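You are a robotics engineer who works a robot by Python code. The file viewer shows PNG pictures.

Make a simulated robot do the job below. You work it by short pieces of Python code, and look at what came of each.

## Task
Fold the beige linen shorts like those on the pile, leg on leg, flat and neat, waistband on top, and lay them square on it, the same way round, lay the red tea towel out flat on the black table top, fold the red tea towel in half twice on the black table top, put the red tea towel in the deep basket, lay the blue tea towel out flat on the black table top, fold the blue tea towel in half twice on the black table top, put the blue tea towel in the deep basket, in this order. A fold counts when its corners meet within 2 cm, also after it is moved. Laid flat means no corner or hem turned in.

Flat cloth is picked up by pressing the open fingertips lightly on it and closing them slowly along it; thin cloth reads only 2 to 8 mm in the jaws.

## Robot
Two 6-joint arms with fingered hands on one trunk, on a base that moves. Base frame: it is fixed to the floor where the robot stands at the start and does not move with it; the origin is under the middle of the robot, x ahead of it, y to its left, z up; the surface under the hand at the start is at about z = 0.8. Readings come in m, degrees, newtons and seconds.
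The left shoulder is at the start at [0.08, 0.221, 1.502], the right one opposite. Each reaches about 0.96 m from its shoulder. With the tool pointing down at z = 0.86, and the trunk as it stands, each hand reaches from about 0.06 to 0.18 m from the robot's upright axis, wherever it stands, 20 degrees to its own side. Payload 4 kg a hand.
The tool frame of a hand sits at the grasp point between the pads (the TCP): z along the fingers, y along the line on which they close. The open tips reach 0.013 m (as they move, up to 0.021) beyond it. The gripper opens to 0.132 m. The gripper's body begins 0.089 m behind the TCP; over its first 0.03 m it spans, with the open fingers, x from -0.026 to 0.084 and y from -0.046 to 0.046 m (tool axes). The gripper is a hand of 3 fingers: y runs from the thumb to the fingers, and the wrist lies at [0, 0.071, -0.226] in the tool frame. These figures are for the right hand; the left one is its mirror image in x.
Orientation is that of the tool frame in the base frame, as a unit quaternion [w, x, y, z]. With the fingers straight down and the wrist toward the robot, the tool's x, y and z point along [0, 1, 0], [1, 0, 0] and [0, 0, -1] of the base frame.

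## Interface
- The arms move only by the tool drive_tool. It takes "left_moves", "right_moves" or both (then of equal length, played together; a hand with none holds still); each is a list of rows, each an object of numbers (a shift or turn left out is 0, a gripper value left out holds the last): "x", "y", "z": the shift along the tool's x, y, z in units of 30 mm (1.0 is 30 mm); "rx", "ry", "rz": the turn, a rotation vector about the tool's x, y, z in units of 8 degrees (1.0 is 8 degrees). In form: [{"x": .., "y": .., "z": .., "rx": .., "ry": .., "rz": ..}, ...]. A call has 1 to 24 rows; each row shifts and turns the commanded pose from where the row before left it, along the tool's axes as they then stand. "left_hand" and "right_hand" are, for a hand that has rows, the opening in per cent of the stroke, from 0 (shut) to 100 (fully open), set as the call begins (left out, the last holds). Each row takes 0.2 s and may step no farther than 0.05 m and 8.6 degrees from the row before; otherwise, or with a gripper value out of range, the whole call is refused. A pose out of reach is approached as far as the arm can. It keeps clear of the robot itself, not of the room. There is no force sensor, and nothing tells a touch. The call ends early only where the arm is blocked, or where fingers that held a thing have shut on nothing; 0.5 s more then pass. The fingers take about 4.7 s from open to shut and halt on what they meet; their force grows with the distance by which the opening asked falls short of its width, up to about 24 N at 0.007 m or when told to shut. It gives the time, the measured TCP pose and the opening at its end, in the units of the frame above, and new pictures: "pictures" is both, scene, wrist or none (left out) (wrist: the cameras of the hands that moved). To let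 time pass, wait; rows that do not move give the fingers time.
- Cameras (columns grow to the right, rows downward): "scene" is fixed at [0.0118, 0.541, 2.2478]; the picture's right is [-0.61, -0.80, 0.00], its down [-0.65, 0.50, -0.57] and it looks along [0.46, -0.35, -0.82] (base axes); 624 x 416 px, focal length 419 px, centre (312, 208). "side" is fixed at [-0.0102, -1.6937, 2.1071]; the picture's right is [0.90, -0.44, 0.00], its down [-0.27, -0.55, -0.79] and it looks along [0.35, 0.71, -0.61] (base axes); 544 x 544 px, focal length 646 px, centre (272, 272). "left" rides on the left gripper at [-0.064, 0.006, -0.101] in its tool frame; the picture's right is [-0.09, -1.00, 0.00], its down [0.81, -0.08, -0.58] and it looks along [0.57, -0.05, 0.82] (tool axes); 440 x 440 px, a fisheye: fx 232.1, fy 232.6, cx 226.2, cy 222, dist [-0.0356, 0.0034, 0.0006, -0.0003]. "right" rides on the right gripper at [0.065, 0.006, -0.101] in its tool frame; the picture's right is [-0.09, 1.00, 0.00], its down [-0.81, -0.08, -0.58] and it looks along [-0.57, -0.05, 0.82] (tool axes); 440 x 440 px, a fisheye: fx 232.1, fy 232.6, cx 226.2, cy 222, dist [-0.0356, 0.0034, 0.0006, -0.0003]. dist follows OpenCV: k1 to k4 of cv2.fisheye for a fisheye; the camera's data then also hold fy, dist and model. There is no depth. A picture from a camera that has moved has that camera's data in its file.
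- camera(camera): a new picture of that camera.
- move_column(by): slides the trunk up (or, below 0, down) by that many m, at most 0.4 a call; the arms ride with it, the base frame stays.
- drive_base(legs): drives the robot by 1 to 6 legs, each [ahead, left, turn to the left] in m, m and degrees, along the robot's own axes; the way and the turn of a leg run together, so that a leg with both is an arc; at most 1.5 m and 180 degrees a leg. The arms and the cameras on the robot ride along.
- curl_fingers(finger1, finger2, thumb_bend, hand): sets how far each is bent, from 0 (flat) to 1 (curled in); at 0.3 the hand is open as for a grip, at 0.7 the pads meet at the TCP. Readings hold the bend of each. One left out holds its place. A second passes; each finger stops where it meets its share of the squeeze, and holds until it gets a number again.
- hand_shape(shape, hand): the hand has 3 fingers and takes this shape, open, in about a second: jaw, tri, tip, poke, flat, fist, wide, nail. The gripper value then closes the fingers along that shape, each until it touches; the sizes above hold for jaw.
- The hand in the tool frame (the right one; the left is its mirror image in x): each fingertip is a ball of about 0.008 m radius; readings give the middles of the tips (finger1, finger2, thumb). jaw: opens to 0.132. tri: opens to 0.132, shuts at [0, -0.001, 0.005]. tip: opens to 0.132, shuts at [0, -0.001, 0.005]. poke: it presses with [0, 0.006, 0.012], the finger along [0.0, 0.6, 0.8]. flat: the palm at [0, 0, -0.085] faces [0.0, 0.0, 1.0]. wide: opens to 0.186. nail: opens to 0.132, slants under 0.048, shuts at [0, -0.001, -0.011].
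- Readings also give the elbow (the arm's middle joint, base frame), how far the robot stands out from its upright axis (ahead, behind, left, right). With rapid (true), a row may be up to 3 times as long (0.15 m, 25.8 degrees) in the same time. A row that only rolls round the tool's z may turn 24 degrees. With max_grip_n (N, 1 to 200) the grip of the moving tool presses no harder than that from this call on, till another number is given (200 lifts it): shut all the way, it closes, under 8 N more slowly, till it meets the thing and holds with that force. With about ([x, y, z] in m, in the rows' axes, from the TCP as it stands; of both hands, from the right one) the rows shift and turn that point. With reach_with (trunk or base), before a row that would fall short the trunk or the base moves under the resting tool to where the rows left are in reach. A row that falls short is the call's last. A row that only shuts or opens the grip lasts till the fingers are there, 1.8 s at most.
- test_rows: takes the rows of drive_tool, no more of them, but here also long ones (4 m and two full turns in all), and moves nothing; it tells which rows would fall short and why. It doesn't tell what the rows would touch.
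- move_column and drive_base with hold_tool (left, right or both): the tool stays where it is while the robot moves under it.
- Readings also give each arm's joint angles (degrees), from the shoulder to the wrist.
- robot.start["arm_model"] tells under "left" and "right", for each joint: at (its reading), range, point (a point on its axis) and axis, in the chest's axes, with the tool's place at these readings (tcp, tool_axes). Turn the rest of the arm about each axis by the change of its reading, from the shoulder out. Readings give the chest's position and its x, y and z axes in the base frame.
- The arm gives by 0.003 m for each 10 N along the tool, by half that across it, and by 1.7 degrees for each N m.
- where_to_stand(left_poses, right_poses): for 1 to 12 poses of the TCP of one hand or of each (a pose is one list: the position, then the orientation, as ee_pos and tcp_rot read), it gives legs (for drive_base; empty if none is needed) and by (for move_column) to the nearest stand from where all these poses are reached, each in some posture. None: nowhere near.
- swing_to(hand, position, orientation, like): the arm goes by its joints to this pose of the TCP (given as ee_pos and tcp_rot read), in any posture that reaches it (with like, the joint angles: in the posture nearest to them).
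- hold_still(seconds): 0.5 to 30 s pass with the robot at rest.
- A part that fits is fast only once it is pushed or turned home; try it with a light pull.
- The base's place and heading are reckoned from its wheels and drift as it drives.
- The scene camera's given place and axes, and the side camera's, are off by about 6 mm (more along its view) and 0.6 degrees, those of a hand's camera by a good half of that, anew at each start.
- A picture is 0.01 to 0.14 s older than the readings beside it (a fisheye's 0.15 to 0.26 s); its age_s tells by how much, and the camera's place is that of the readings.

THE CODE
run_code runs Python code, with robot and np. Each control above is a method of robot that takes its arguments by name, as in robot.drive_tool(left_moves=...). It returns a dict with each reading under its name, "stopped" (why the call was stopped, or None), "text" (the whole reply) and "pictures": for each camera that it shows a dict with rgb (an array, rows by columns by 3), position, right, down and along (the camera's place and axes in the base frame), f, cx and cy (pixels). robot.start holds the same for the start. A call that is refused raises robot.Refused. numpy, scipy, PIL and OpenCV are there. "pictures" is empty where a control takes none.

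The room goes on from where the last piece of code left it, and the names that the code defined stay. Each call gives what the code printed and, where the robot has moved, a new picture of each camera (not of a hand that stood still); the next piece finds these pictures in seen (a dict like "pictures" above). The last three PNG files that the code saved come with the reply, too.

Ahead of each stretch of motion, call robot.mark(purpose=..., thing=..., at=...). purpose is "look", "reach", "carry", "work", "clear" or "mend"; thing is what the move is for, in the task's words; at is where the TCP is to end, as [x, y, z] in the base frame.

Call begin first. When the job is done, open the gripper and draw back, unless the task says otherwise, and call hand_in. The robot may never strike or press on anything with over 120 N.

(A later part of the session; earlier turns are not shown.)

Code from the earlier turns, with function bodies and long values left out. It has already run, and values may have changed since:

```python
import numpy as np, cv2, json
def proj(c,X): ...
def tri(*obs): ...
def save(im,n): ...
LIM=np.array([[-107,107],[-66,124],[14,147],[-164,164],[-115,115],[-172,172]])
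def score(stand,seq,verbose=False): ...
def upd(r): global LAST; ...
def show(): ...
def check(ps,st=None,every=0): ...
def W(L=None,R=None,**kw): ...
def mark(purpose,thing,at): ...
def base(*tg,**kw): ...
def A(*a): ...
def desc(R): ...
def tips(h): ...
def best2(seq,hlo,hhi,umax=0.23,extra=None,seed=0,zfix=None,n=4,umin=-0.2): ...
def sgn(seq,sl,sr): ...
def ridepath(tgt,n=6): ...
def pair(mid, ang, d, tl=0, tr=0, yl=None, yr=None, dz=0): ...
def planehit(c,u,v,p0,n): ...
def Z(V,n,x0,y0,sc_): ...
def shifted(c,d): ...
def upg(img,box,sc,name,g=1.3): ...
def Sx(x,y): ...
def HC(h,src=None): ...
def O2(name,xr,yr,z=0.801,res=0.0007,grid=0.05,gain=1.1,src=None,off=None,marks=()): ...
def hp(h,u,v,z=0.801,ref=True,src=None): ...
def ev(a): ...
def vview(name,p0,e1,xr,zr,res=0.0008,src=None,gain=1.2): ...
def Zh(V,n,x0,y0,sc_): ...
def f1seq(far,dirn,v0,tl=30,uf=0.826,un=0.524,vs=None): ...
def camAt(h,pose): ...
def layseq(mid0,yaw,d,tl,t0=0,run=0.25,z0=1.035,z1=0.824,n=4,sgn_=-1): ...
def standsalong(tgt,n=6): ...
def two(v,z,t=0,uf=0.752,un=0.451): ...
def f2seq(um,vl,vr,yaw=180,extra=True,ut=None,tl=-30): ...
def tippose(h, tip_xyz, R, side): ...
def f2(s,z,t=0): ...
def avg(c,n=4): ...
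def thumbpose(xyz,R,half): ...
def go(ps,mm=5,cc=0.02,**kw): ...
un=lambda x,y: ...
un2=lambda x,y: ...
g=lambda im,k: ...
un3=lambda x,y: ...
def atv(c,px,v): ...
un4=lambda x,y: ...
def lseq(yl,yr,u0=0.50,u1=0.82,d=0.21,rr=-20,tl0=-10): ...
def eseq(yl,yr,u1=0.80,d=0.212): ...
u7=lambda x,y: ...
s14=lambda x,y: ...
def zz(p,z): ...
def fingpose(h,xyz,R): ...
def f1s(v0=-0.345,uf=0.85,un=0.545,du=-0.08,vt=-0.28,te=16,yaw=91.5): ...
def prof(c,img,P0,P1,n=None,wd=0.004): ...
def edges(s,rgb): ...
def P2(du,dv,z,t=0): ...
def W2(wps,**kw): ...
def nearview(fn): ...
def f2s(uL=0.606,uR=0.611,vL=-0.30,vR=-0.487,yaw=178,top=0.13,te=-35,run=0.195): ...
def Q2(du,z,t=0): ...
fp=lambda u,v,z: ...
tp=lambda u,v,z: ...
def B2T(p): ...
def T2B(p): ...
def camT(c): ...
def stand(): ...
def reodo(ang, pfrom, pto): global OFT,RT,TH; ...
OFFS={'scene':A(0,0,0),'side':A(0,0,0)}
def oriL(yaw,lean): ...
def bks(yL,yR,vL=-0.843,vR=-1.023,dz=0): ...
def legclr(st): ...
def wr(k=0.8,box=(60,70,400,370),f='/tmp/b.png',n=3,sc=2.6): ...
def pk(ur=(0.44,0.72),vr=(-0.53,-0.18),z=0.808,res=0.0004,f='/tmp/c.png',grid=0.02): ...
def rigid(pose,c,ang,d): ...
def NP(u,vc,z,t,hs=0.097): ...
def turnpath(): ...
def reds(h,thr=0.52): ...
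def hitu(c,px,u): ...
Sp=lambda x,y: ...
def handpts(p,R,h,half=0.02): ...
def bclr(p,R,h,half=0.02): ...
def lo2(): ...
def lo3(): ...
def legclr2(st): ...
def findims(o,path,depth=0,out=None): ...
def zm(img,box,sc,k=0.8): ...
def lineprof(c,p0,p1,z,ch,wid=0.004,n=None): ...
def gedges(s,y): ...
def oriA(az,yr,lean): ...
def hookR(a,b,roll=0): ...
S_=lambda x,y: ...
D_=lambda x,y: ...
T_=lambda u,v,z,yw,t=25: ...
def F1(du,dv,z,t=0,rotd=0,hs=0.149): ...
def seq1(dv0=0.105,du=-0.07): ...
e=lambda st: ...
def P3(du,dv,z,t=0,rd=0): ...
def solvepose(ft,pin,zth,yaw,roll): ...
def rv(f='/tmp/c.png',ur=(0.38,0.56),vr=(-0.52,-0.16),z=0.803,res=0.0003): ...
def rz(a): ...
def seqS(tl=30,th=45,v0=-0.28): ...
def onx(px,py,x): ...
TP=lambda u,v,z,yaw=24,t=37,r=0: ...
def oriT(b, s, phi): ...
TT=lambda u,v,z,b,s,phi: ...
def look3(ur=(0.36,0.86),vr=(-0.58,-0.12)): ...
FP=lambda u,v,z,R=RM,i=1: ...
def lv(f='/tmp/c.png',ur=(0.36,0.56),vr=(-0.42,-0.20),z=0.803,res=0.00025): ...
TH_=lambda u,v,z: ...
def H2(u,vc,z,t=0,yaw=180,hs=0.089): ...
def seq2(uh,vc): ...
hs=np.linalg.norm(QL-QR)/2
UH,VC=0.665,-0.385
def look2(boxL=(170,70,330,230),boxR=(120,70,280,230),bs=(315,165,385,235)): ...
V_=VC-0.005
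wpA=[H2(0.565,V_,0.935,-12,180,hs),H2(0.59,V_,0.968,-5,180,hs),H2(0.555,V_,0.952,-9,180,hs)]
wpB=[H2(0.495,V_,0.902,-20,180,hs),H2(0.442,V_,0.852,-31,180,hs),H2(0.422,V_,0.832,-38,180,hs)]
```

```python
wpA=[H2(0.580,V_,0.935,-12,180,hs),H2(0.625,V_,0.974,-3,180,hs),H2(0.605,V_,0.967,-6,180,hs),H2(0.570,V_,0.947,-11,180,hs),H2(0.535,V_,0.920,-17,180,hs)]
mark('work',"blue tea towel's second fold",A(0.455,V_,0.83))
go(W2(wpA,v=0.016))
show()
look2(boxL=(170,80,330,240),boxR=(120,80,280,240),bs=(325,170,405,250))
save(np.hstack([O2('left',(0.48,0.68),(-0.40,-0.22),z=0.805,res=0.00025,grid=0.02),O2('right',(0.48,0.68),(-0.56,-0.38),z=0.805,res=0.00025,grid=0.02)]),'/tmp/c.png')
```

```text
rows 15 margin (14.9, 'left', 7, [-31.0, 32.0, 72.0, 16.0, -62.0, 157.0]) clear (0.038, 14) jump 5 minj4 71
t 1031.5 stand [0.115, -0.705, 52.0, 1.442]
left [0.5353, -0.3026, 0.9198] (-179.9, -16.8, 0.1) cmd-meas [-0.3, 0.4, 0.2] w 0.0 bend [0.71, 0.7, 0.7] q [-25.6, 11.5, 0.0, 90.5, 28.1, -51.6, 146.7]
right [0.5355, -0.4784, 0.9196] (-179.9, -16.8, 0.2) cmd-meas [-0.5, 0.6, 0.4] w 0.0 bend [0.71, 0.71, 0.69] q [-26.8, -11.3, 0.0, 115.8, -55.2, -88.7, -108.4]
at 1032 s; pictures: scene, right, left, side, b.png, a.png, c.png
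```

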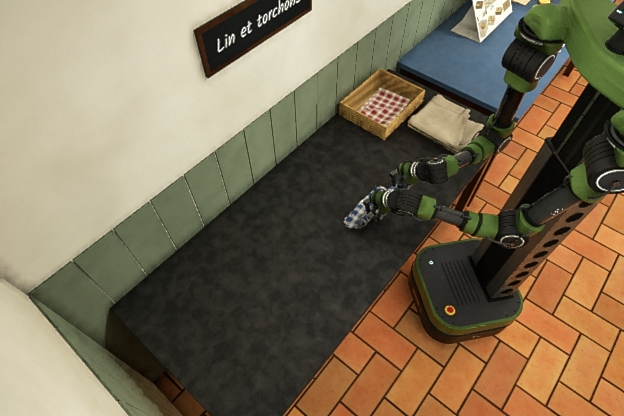

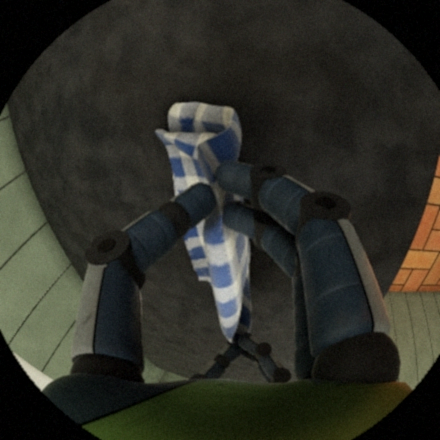

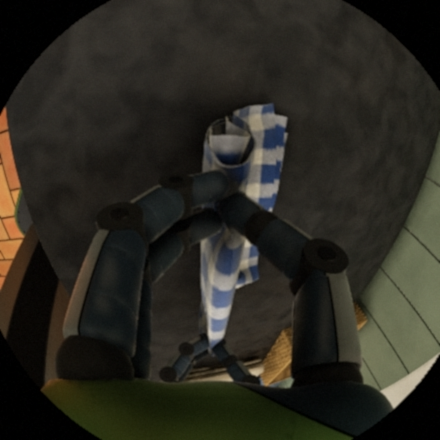

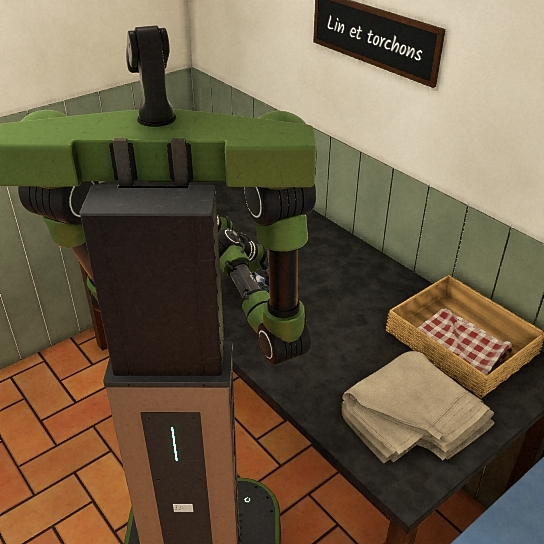

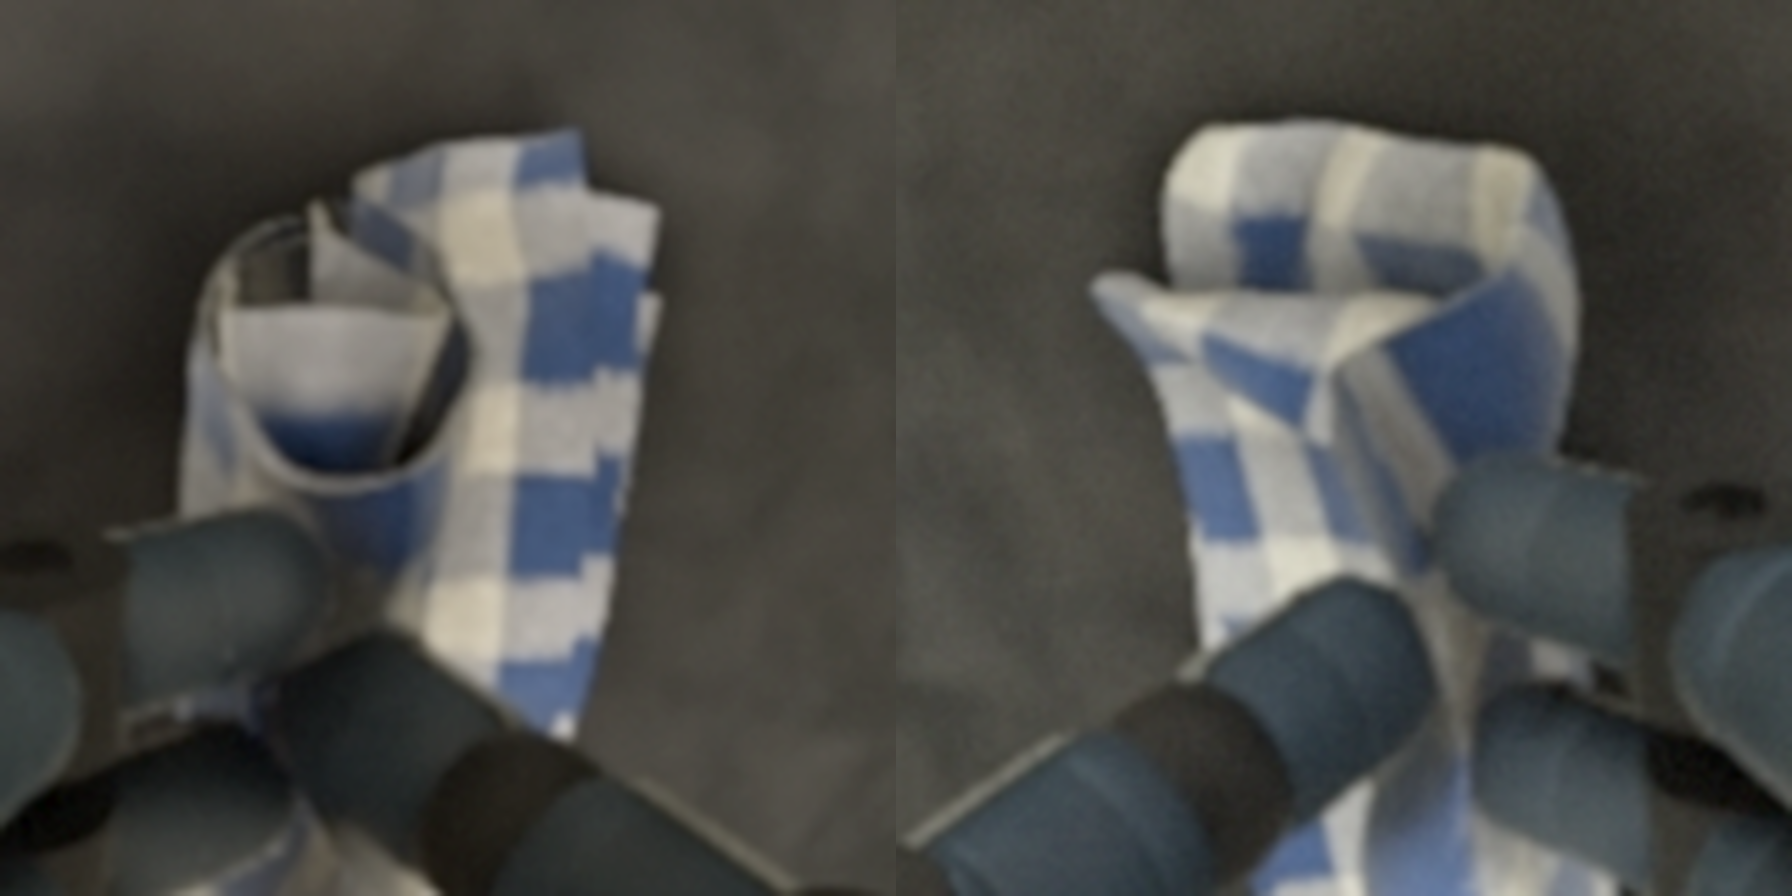

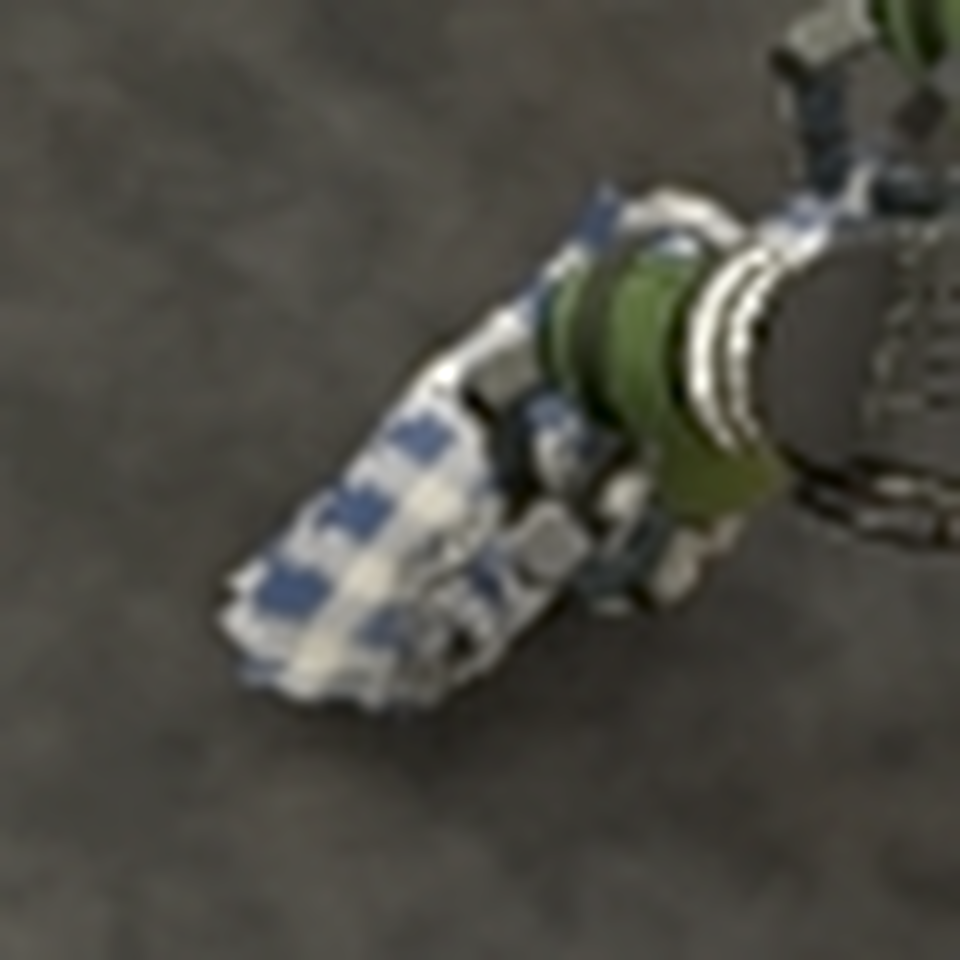

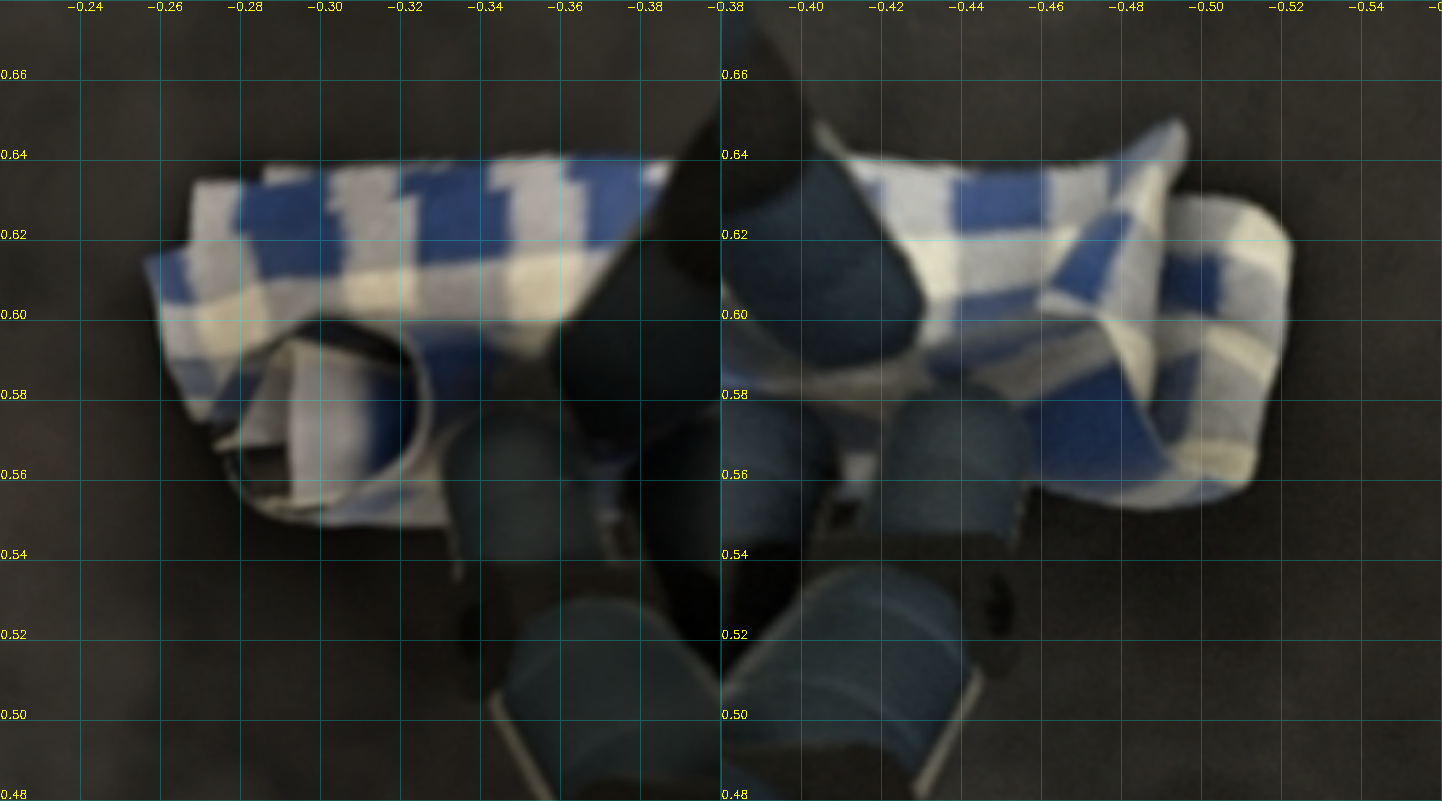

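```python
V_=VC-0.027
go(W2([H2(0.538,V_,0.922,-17,180,hs)],v=0.005))
show()
def pk2(ur=(0.48,0.68),vl=(-0.42,-0.24),vr=(-0.58,-0.40),z=0.805):
    for c in('left','right'): seen[c]=avg(c,5)
    save(np.hstack([O2('left',ur,vl,z=z,res=0.00025,grid=0.02),O2('right',ur,vr,z=z,res=0.00025,grid=0.02)]),'/tmp/c.png')
pk2()
```

```text
rows 6 margin (22.4, 'left', 5, [-28.0, 11.0, 91.0, 26.0, -51.0, 150.0]) clear (0.038, 0) jump 1 minj4 90
t 1033.2 stand [0.115, -0.705, 52.0, 1.442]
left [0.5385, -0.3246, 0.9213] (-179.8, -16.7, 0.1) cmd-meas [-0.5, 0.3, 0.7] w 0.0 bend [0.71, 0.7, 0.7] q [-28.3, 10.6, 0.0, 92.0, 25.3, -50.9, 150.1]
right [0.5391, -0.4998, 0.9221] (-179.9, -16.8, 0.1) cmd-meas [-1.1, 0.0, -0.1] w 0.0 bend [0.71, 0.71, 0.69] q [-25.2, -14.3, 0.0, 118.9, -54.7, -87.4, -109.3]
at 1033 s; pictures: scene, right, left, side, c.png
```

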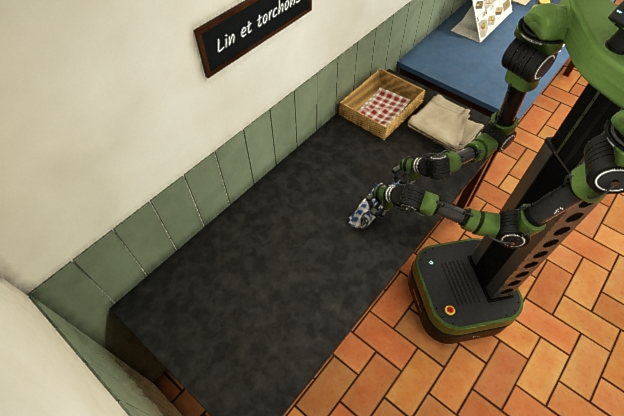

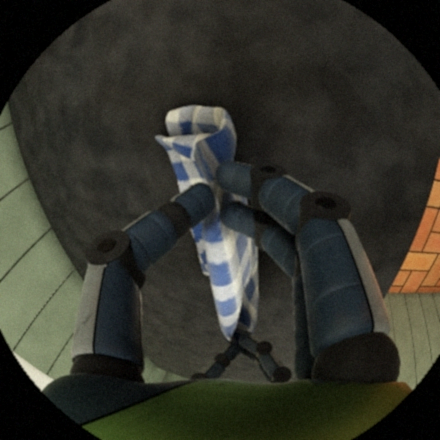

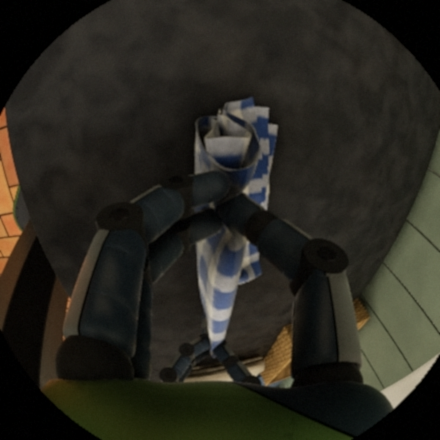

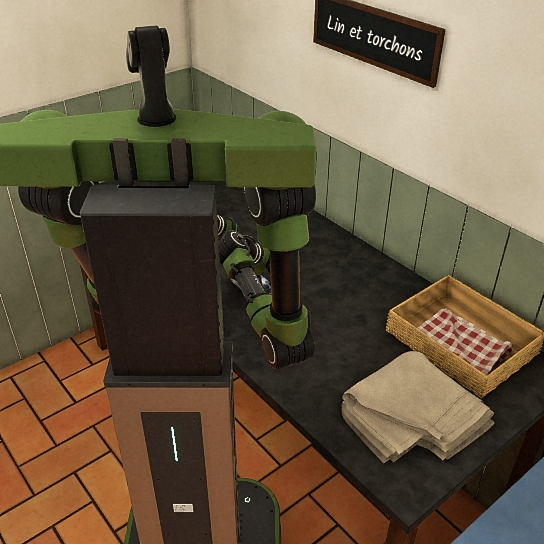

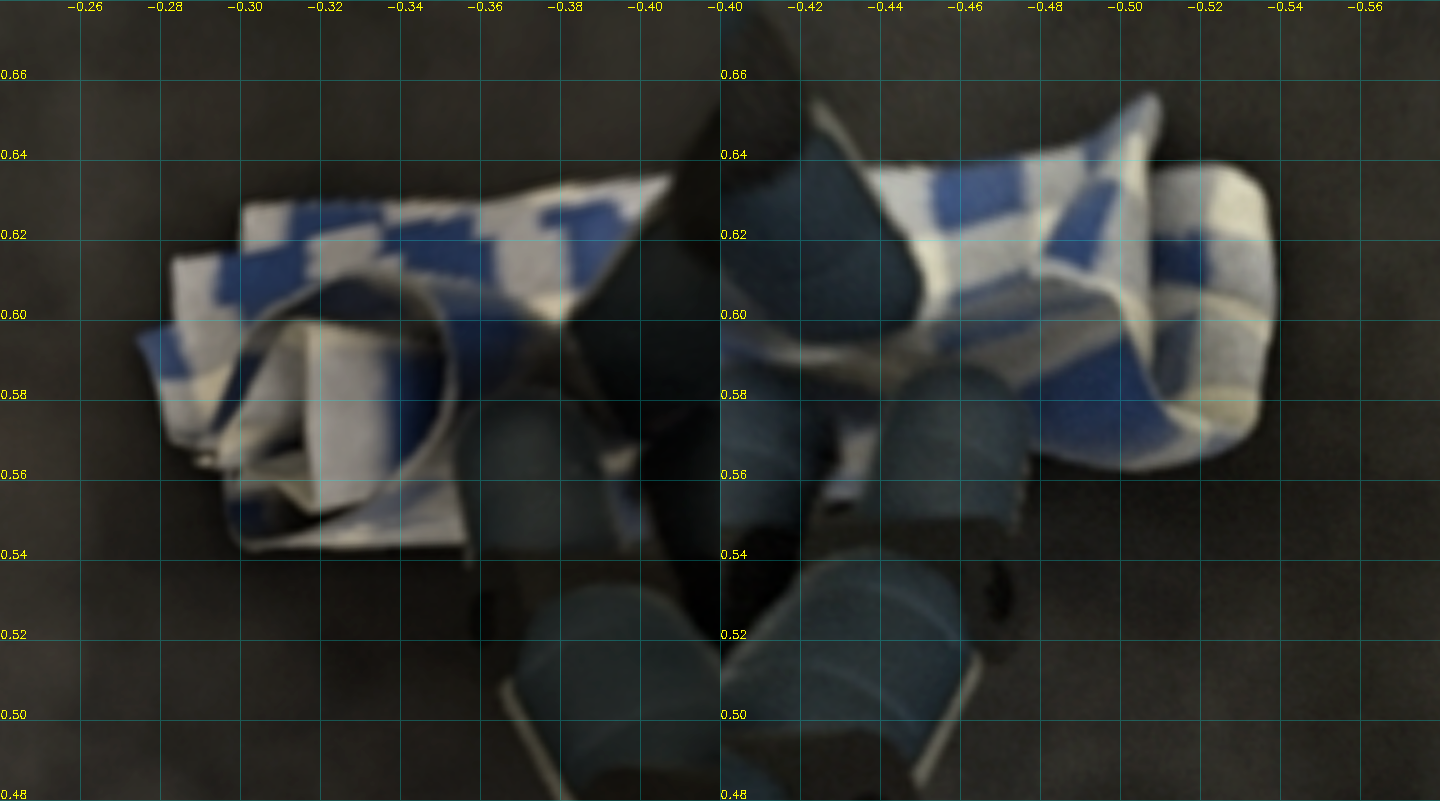

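```python
mark('mend',"blue tea towel's second fold",A(0.585,-0.385,1.0))
upd(robot.curl_fingers(finger1=0.76,finger2=0.76,hand='left'))
upd(robot.curl_fingers(finger1=0.76,finger2=0.76,hand='right'))
V_=-0.385
go(W2([H2(0.560,-0.40,0.96,-8,180,hs),H2(0.585,V_,1.0,0,180,hs)],v=0.02))
upd(robot.hold_still(seconds=0.8))
show()
look2(boxL=(170,80,330,240),boxR=(140,80,300,240),bs=(320,165,400,245))
```

```text
rows 7 margin (13.2, 'left', 6, [-30.0, 31.0, 79.0, 14.0, -73.0, 159.0]) clear (0.041, 0) jump 5 minj4 79
t 1038.3 stand [0.115, -0.705, 52.0, 1.442]
left [0.5859, -0.2983, 1.0] (-179.8, 0.2, -0.0) cmd-meas [-0.9, 1.1, -0.0] w 0.0021 bend [0.7, 0.69, 0.71] q [-30.4, 30.9, 0.0, 80.1, 14.0, -73.4, 159.2]
right [0.5863, -0.473, 0.9999] (-180.0, 0.0, 0.0) cmd-meas [-1.3, 0.2, 0.1] w 0.0042 bend [0.69, 0.68, 0.72] q [-8.5, 0.8, 0.0, 123.0, -34.5, -99.2, -132.9]
at 1039 s; pictures: scene, right, left, side, b.png, a.png
```

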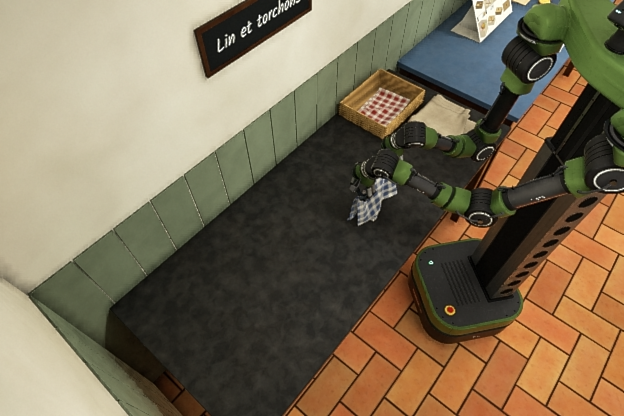

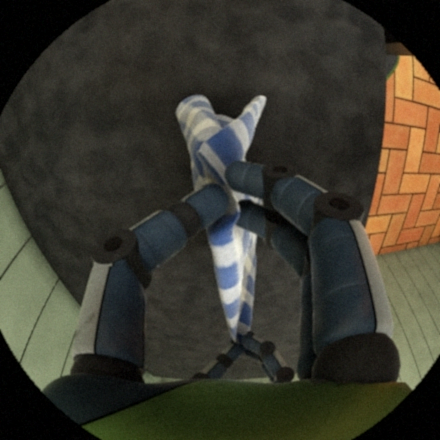

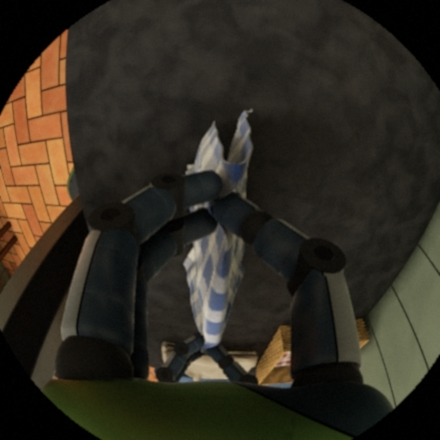

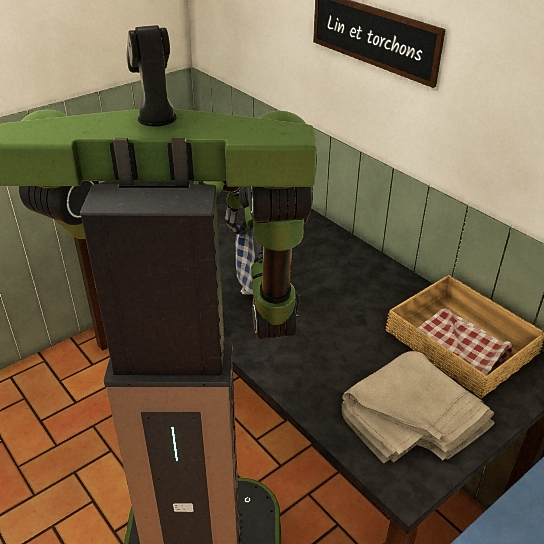

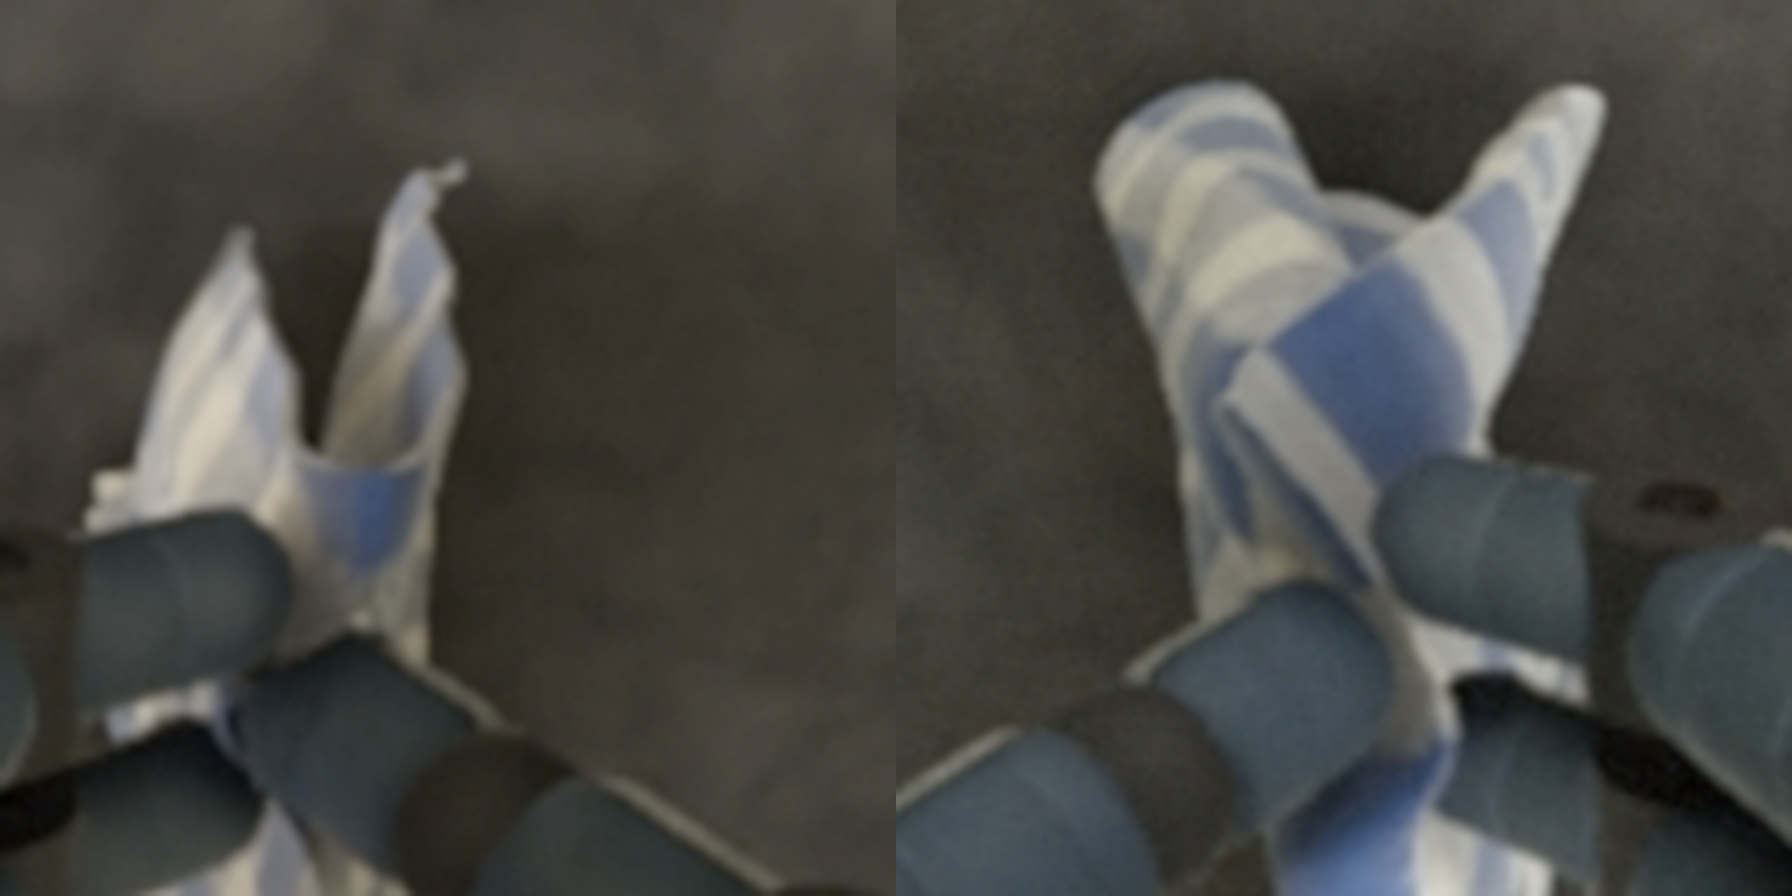

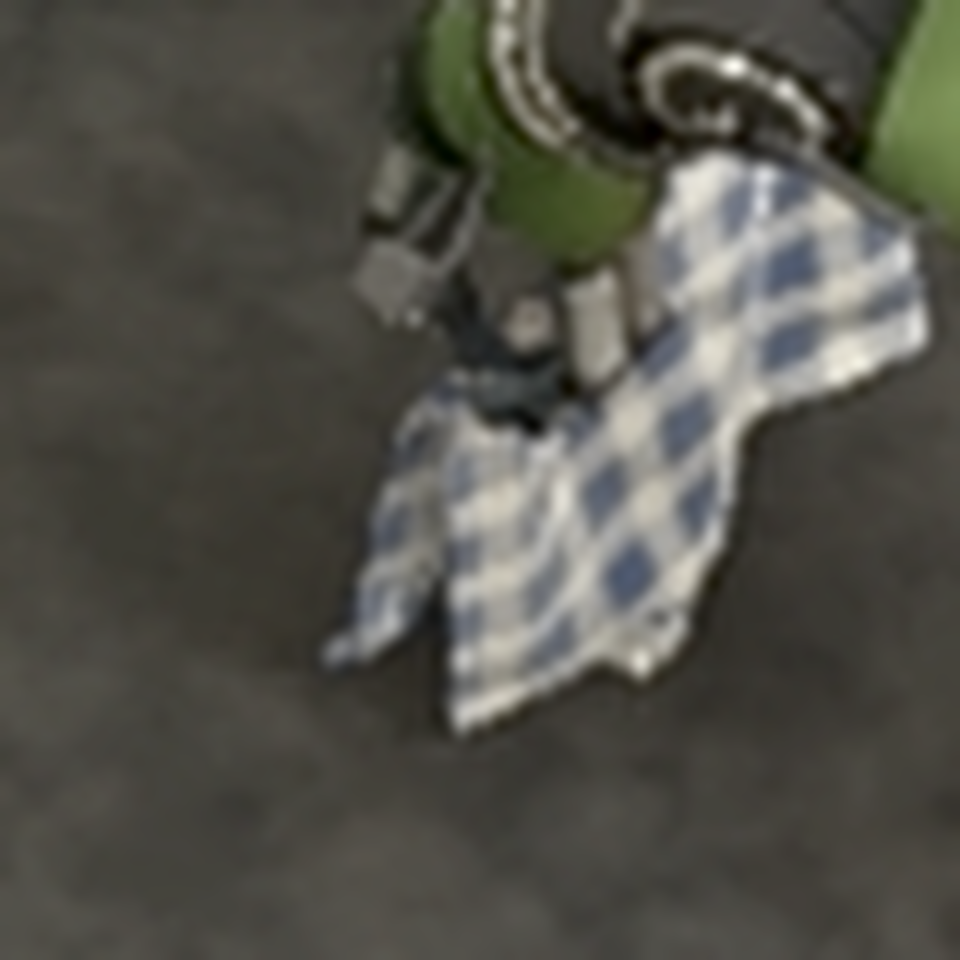

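```python
import inspect
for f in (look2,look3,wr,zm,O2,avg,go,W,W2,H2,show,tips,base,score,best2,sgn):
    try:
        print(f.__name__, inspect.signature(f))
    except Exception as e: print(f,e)
print(stand())
show()
im=avg('scene',4); im2=avg('side',4)
print(type(im))
```

```text
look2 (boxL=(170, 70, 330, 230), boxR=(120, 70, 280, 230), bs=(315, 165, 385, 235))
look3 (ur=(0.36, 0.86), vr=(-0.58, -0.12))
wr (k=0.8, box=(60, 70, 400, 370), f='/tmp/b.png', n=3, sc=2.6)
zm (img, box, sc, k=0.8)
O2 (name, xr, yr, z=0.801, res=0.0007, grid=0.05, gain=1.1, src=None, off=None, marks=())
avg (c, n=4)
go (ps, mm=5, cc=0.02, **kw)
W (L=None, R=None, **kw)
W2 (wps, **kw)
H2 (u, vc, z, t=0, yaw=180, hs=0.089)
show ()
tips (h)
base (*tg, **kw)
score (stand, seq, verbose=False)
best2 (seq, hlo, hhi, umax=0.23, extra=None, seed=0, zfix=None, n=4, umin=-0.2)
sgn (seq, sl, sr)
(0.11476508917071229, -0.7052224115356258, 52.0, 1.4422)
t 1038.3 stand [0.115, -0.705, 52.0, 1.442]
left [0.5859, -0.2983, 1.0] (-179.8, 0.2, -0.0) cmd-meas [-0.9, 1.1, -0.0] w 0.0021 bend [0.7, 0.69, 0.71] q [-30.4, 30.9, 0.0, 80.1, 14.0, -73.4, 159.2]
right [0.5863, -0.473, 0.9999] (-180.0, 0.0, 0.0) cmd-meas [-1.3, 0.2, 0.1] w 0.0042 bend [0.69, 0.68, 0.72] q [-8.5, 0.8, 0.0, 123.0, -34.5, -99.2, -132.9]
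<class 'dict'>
at 1039 s; pictures: none, as the robot has not moved
```

```python
a=avg('scene',6); b=avg('side',6)
for nm,c in (('scene',a),('side',b)):
    print(nm,[np.round(proj(camT(c) if 0 else c,np.array(p)),1) for p in [(0.586,-0.298,1.0),(0.586,-0.473,1.0),(0.586,-0.385,0.8)]])
```

```text
scene [array([397. , 187.4]), array([429.5, 165.9]), array([404. , 206.5])]
side [array([243.3, 256.1]), array([269.8, 290.3]), array([257. , 325.4])]
at 1039 s; pictures: none, as the robot has not moved
```

```python
for nm,c in (('scene',a),('side',b)):
    cc=shifted(camT(c),OFFS[nm])
    print(nm,cc['position'],[np.round(proj(cc,np.array(p)),1) for p in [(0.586,-0.298,1.0),(0.586,-0.473,1.0),(0.586,-0.385,0.8)]])
save(zm(a['rgb'],(295,135,405,245),8,0.7),'/tmp/a.png')
save(zm(b['rgb'],(230,210,380,360),6,0.7),'/tmp/c.png')
wr(0.7,(0,0,440,440),sc=2.0)
```

```text
scene [0.12972649 0.52535325 2.2478    ] [array([360.9, 196.2]), array([387.6, 168.5]), array([368.7, 211.9])]
side [-0.37922838 -1.65072879  2.1071    ] [array([240.3, 228.6]), array([276.2, 254.6]), array([258.5, 292.8])]
at 1039 s; pictures: a.png, c.png, b.png
```

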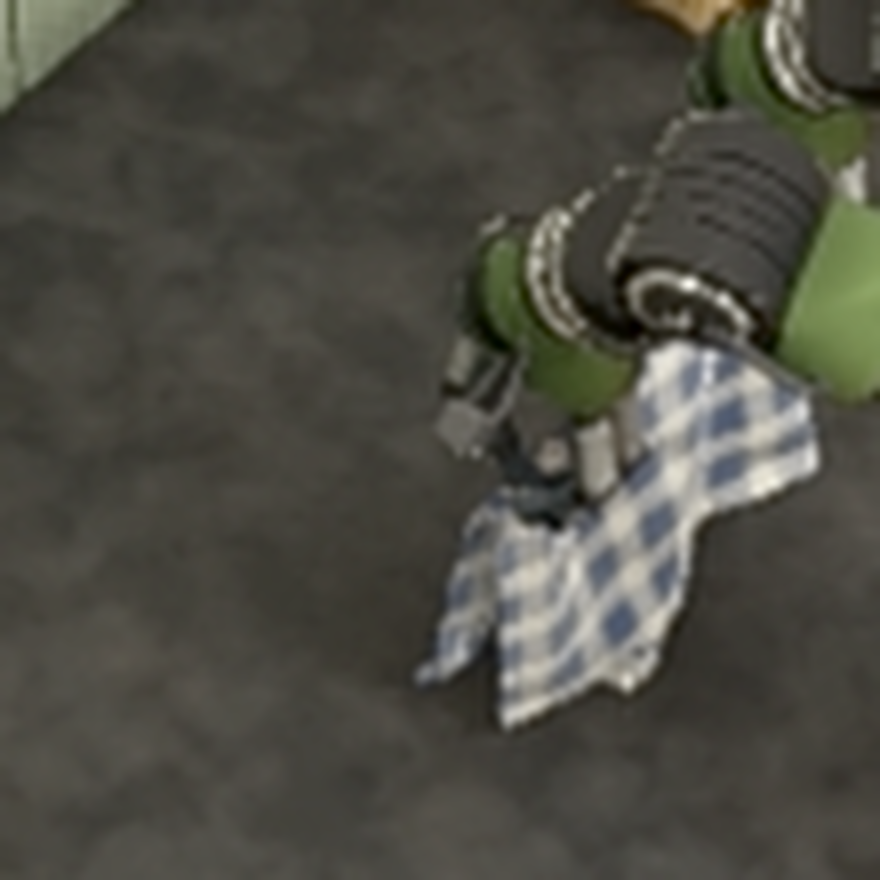

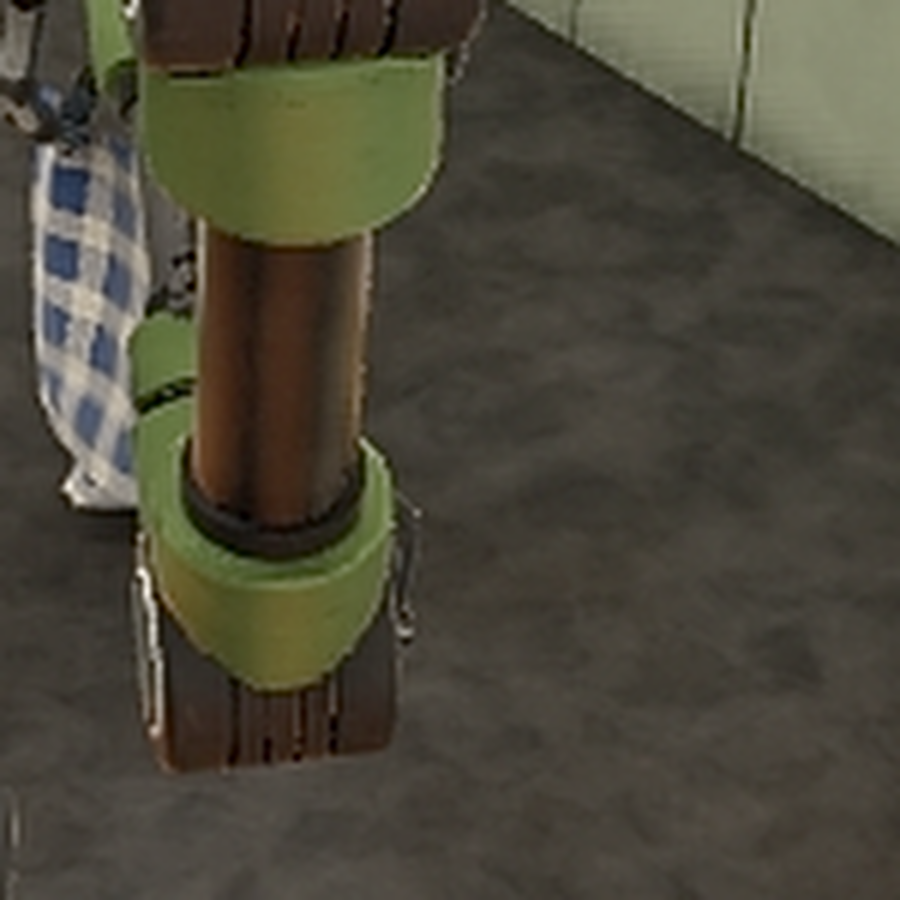

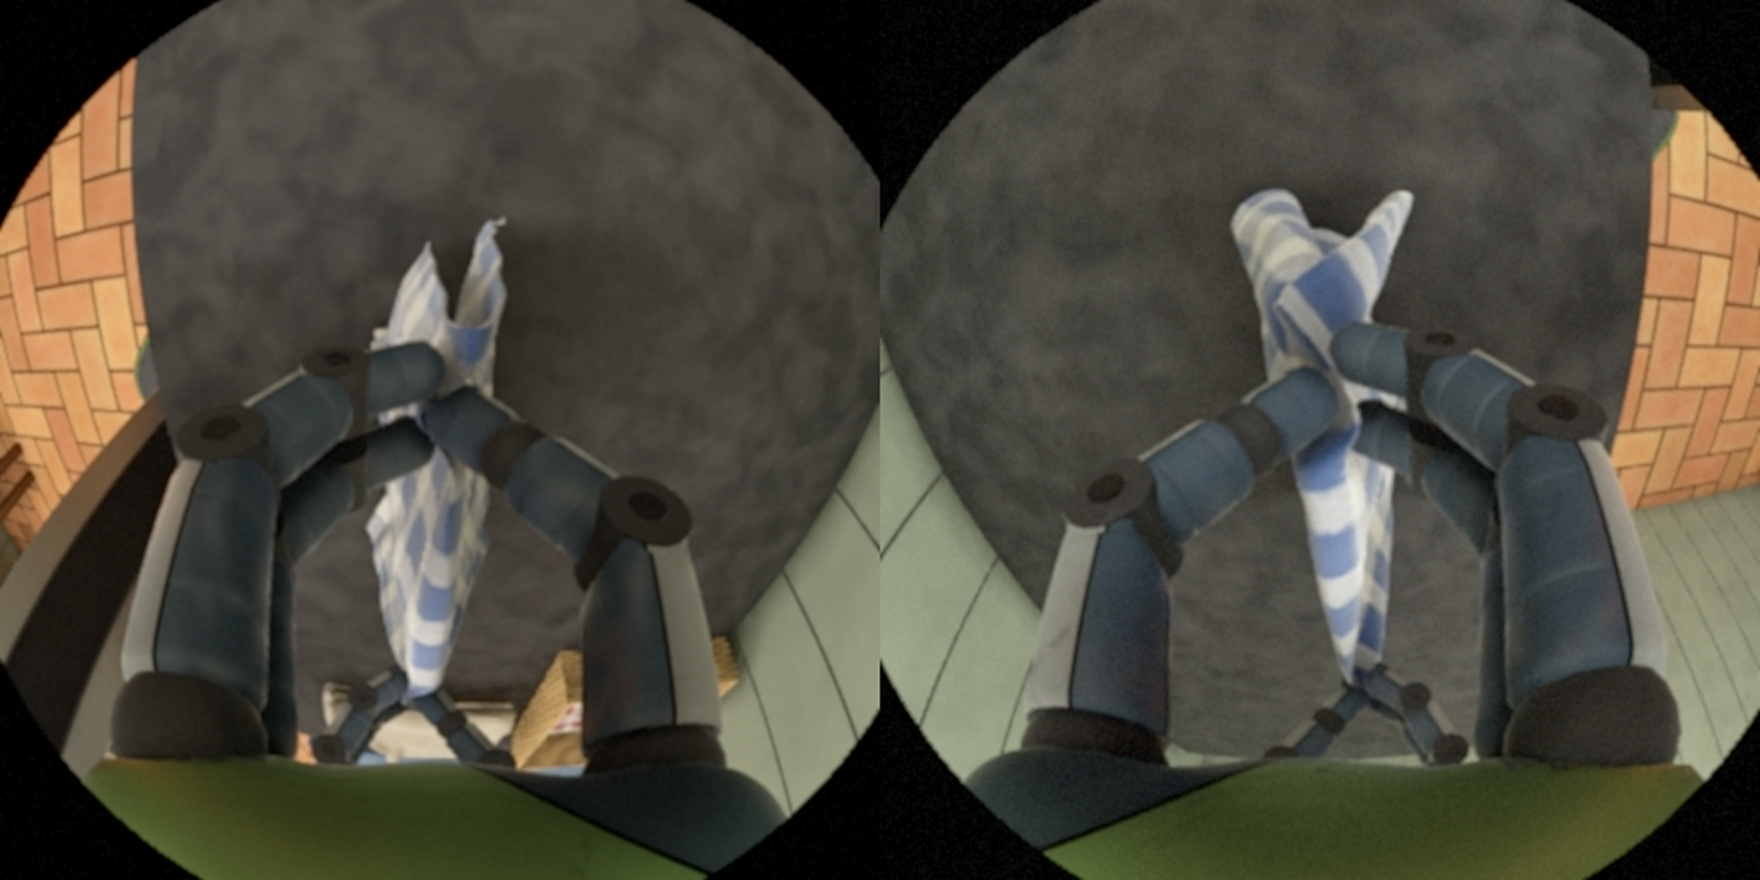

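```python
save(np.hstack([zm(seen['left']['rgb'],(160,90,290,220),7,0.7),zm(seen['right']['rgb'],(160,80,290,210),7,0.7)]),'/tmp/b.png')
```

```text
at 1039 s; pictures: b.png
```

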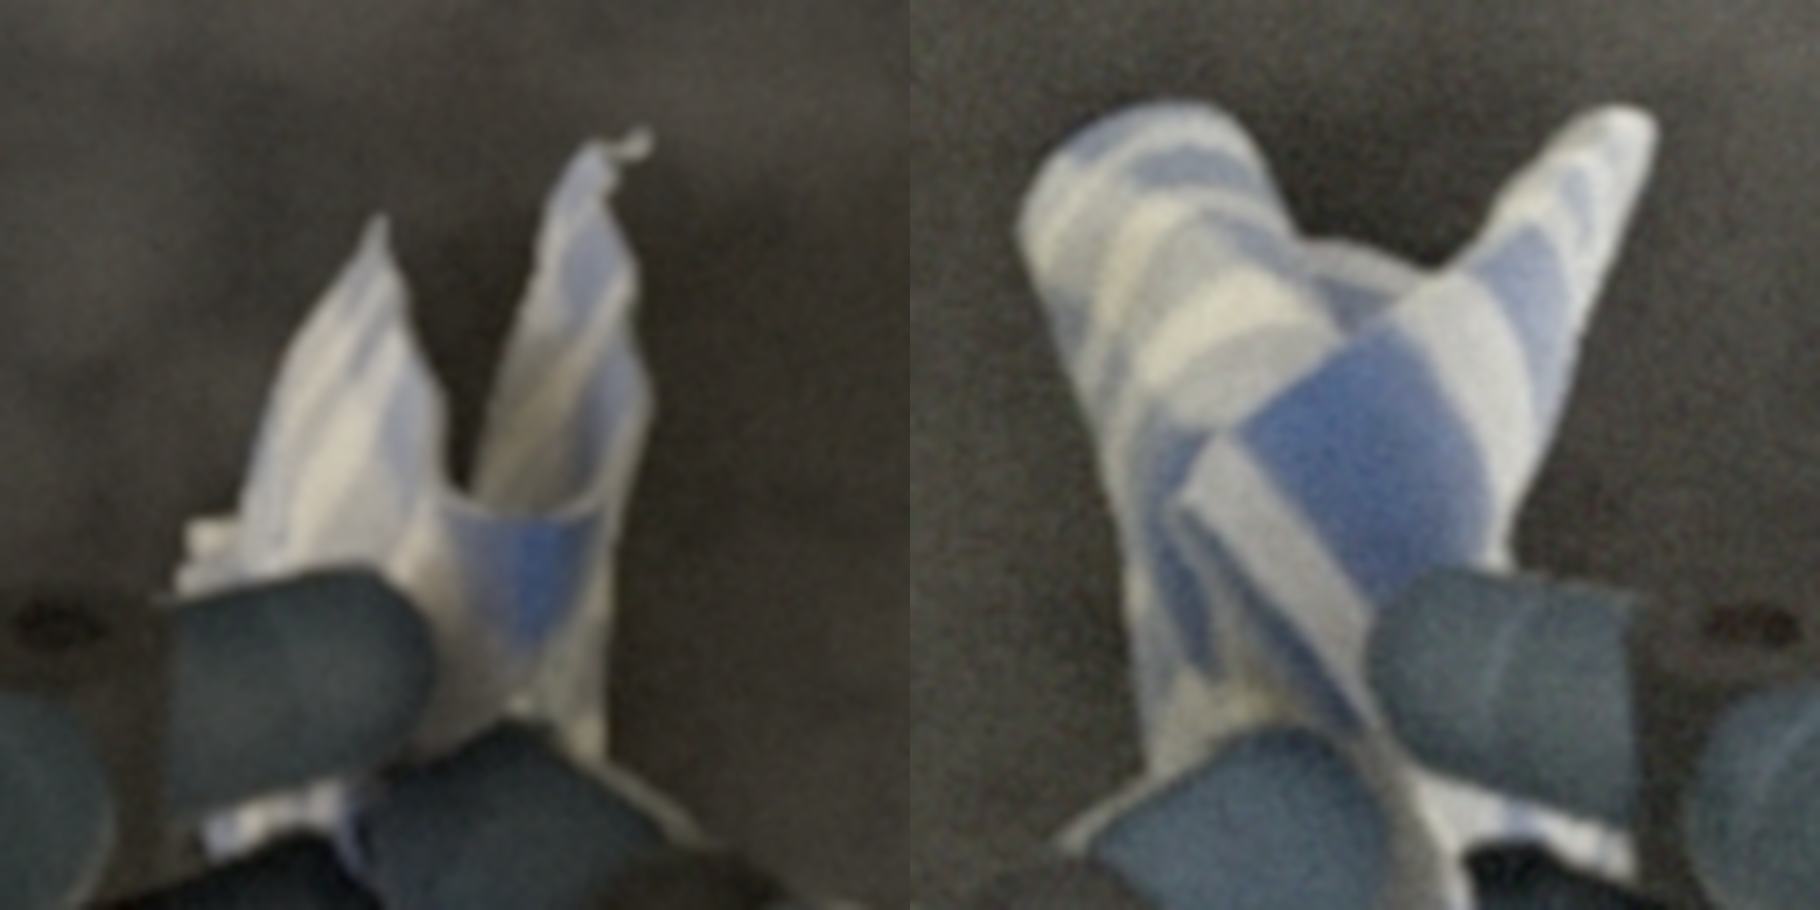

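```python
def SC(nm='scene',src=None): return shifted(camT((src or seen)[nm]),OFFS[nm])
cl=HC('left'); cr=HC('right'); cs=SC()
print('near hem corner',tri((cl,160+380/7,90+215/7),(cs,358.4,225.6)))
print('far hem corner',tri((cl,160+648/7,90+140/7),(cs,347.5,220)))
print('near crease end',tri((cr,160+(1630-910)/7,80+115/7),(cs,295+815/8,135+470/8)))
print('inner corner',tri((cl,160+190/7,90+525/7),(cs,295+630/8,135+690/8),(SC('side'),230+70/6,210+495/6)))
print(LIM)
```

```text
near hem corner (array([ 0.57075761, -0.28550121,  0.82757185]), [0.0014, 0.0014])
far hem corner (array([ 0.61074627, -0.26377127,  0.85520004]), [0.0008, 0.0008])
near crease end (array([ 0.53868737, -0.51189193,  0.83771892]), [0.0015, 0.0015])
inner corner (array([ 0.54009027, -0.35502238,  0.8059504 ]), [0.0026, 0.0014, 0.0014])
[[-107  107]
 [ -66  124]
 [  14  147]
 [-164  164]
 [-115  115]
 [-172  172]]
at 1039 s; pictures: none, as the robot has not moved
```

```python
mark('mend','blue tea towel: set it down spread out to take it by its corners',A(0.588,-0.385,0.83))
ps=W2([H2(0.588,-0.385,0.975,0,180,hs),H2(0.603,-0.385,0.950,0,180,hs),H2(0.588,-0.385,0.915,0,180,hs)],v=0.014)
go(ps)
show()
seen['scene']=avg('scene',6)
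save(zm(seen['scene']['rgb'],(305,145,405,245),8,0.7),'/tmp/a.png')
wr(0.7,(60,40,400,380),sc=2.6)
```

```text
rows 9 margin (13.5, 'left', 0, [-30.0, 31.0, 78.0, 14.0, -72.0, 159.0]) clear (0.043, 7) jump 3 minj4 66
t 1041.0 stand [0.115, -0.705, 52.0, 1.442]
left [0.5886, -0.298, 0.9148] (-179.8, 0.0, 0.0) cmd-meas [-0.6, 0.8, 0.2] w 0.0021 bend [0.7, 0.69, 0.71] q [-30.4, 29.4, 0.0, 68.3, 15.5, -60.4, 155.6]
right [0.5891, -0.4733, 0.9152] (-180.0, 0.0, 0.0) cmd-meas [-1.1, 0.6, -0.2] w 0.0042 bend [0.69, 0.68, 0.72] q [-8.1, -3.6, 0.0, 112.8, -33.9, -86.8, -125.0]
at 1041 s; pictures: scene, right, left, side, a.png, b.png
```

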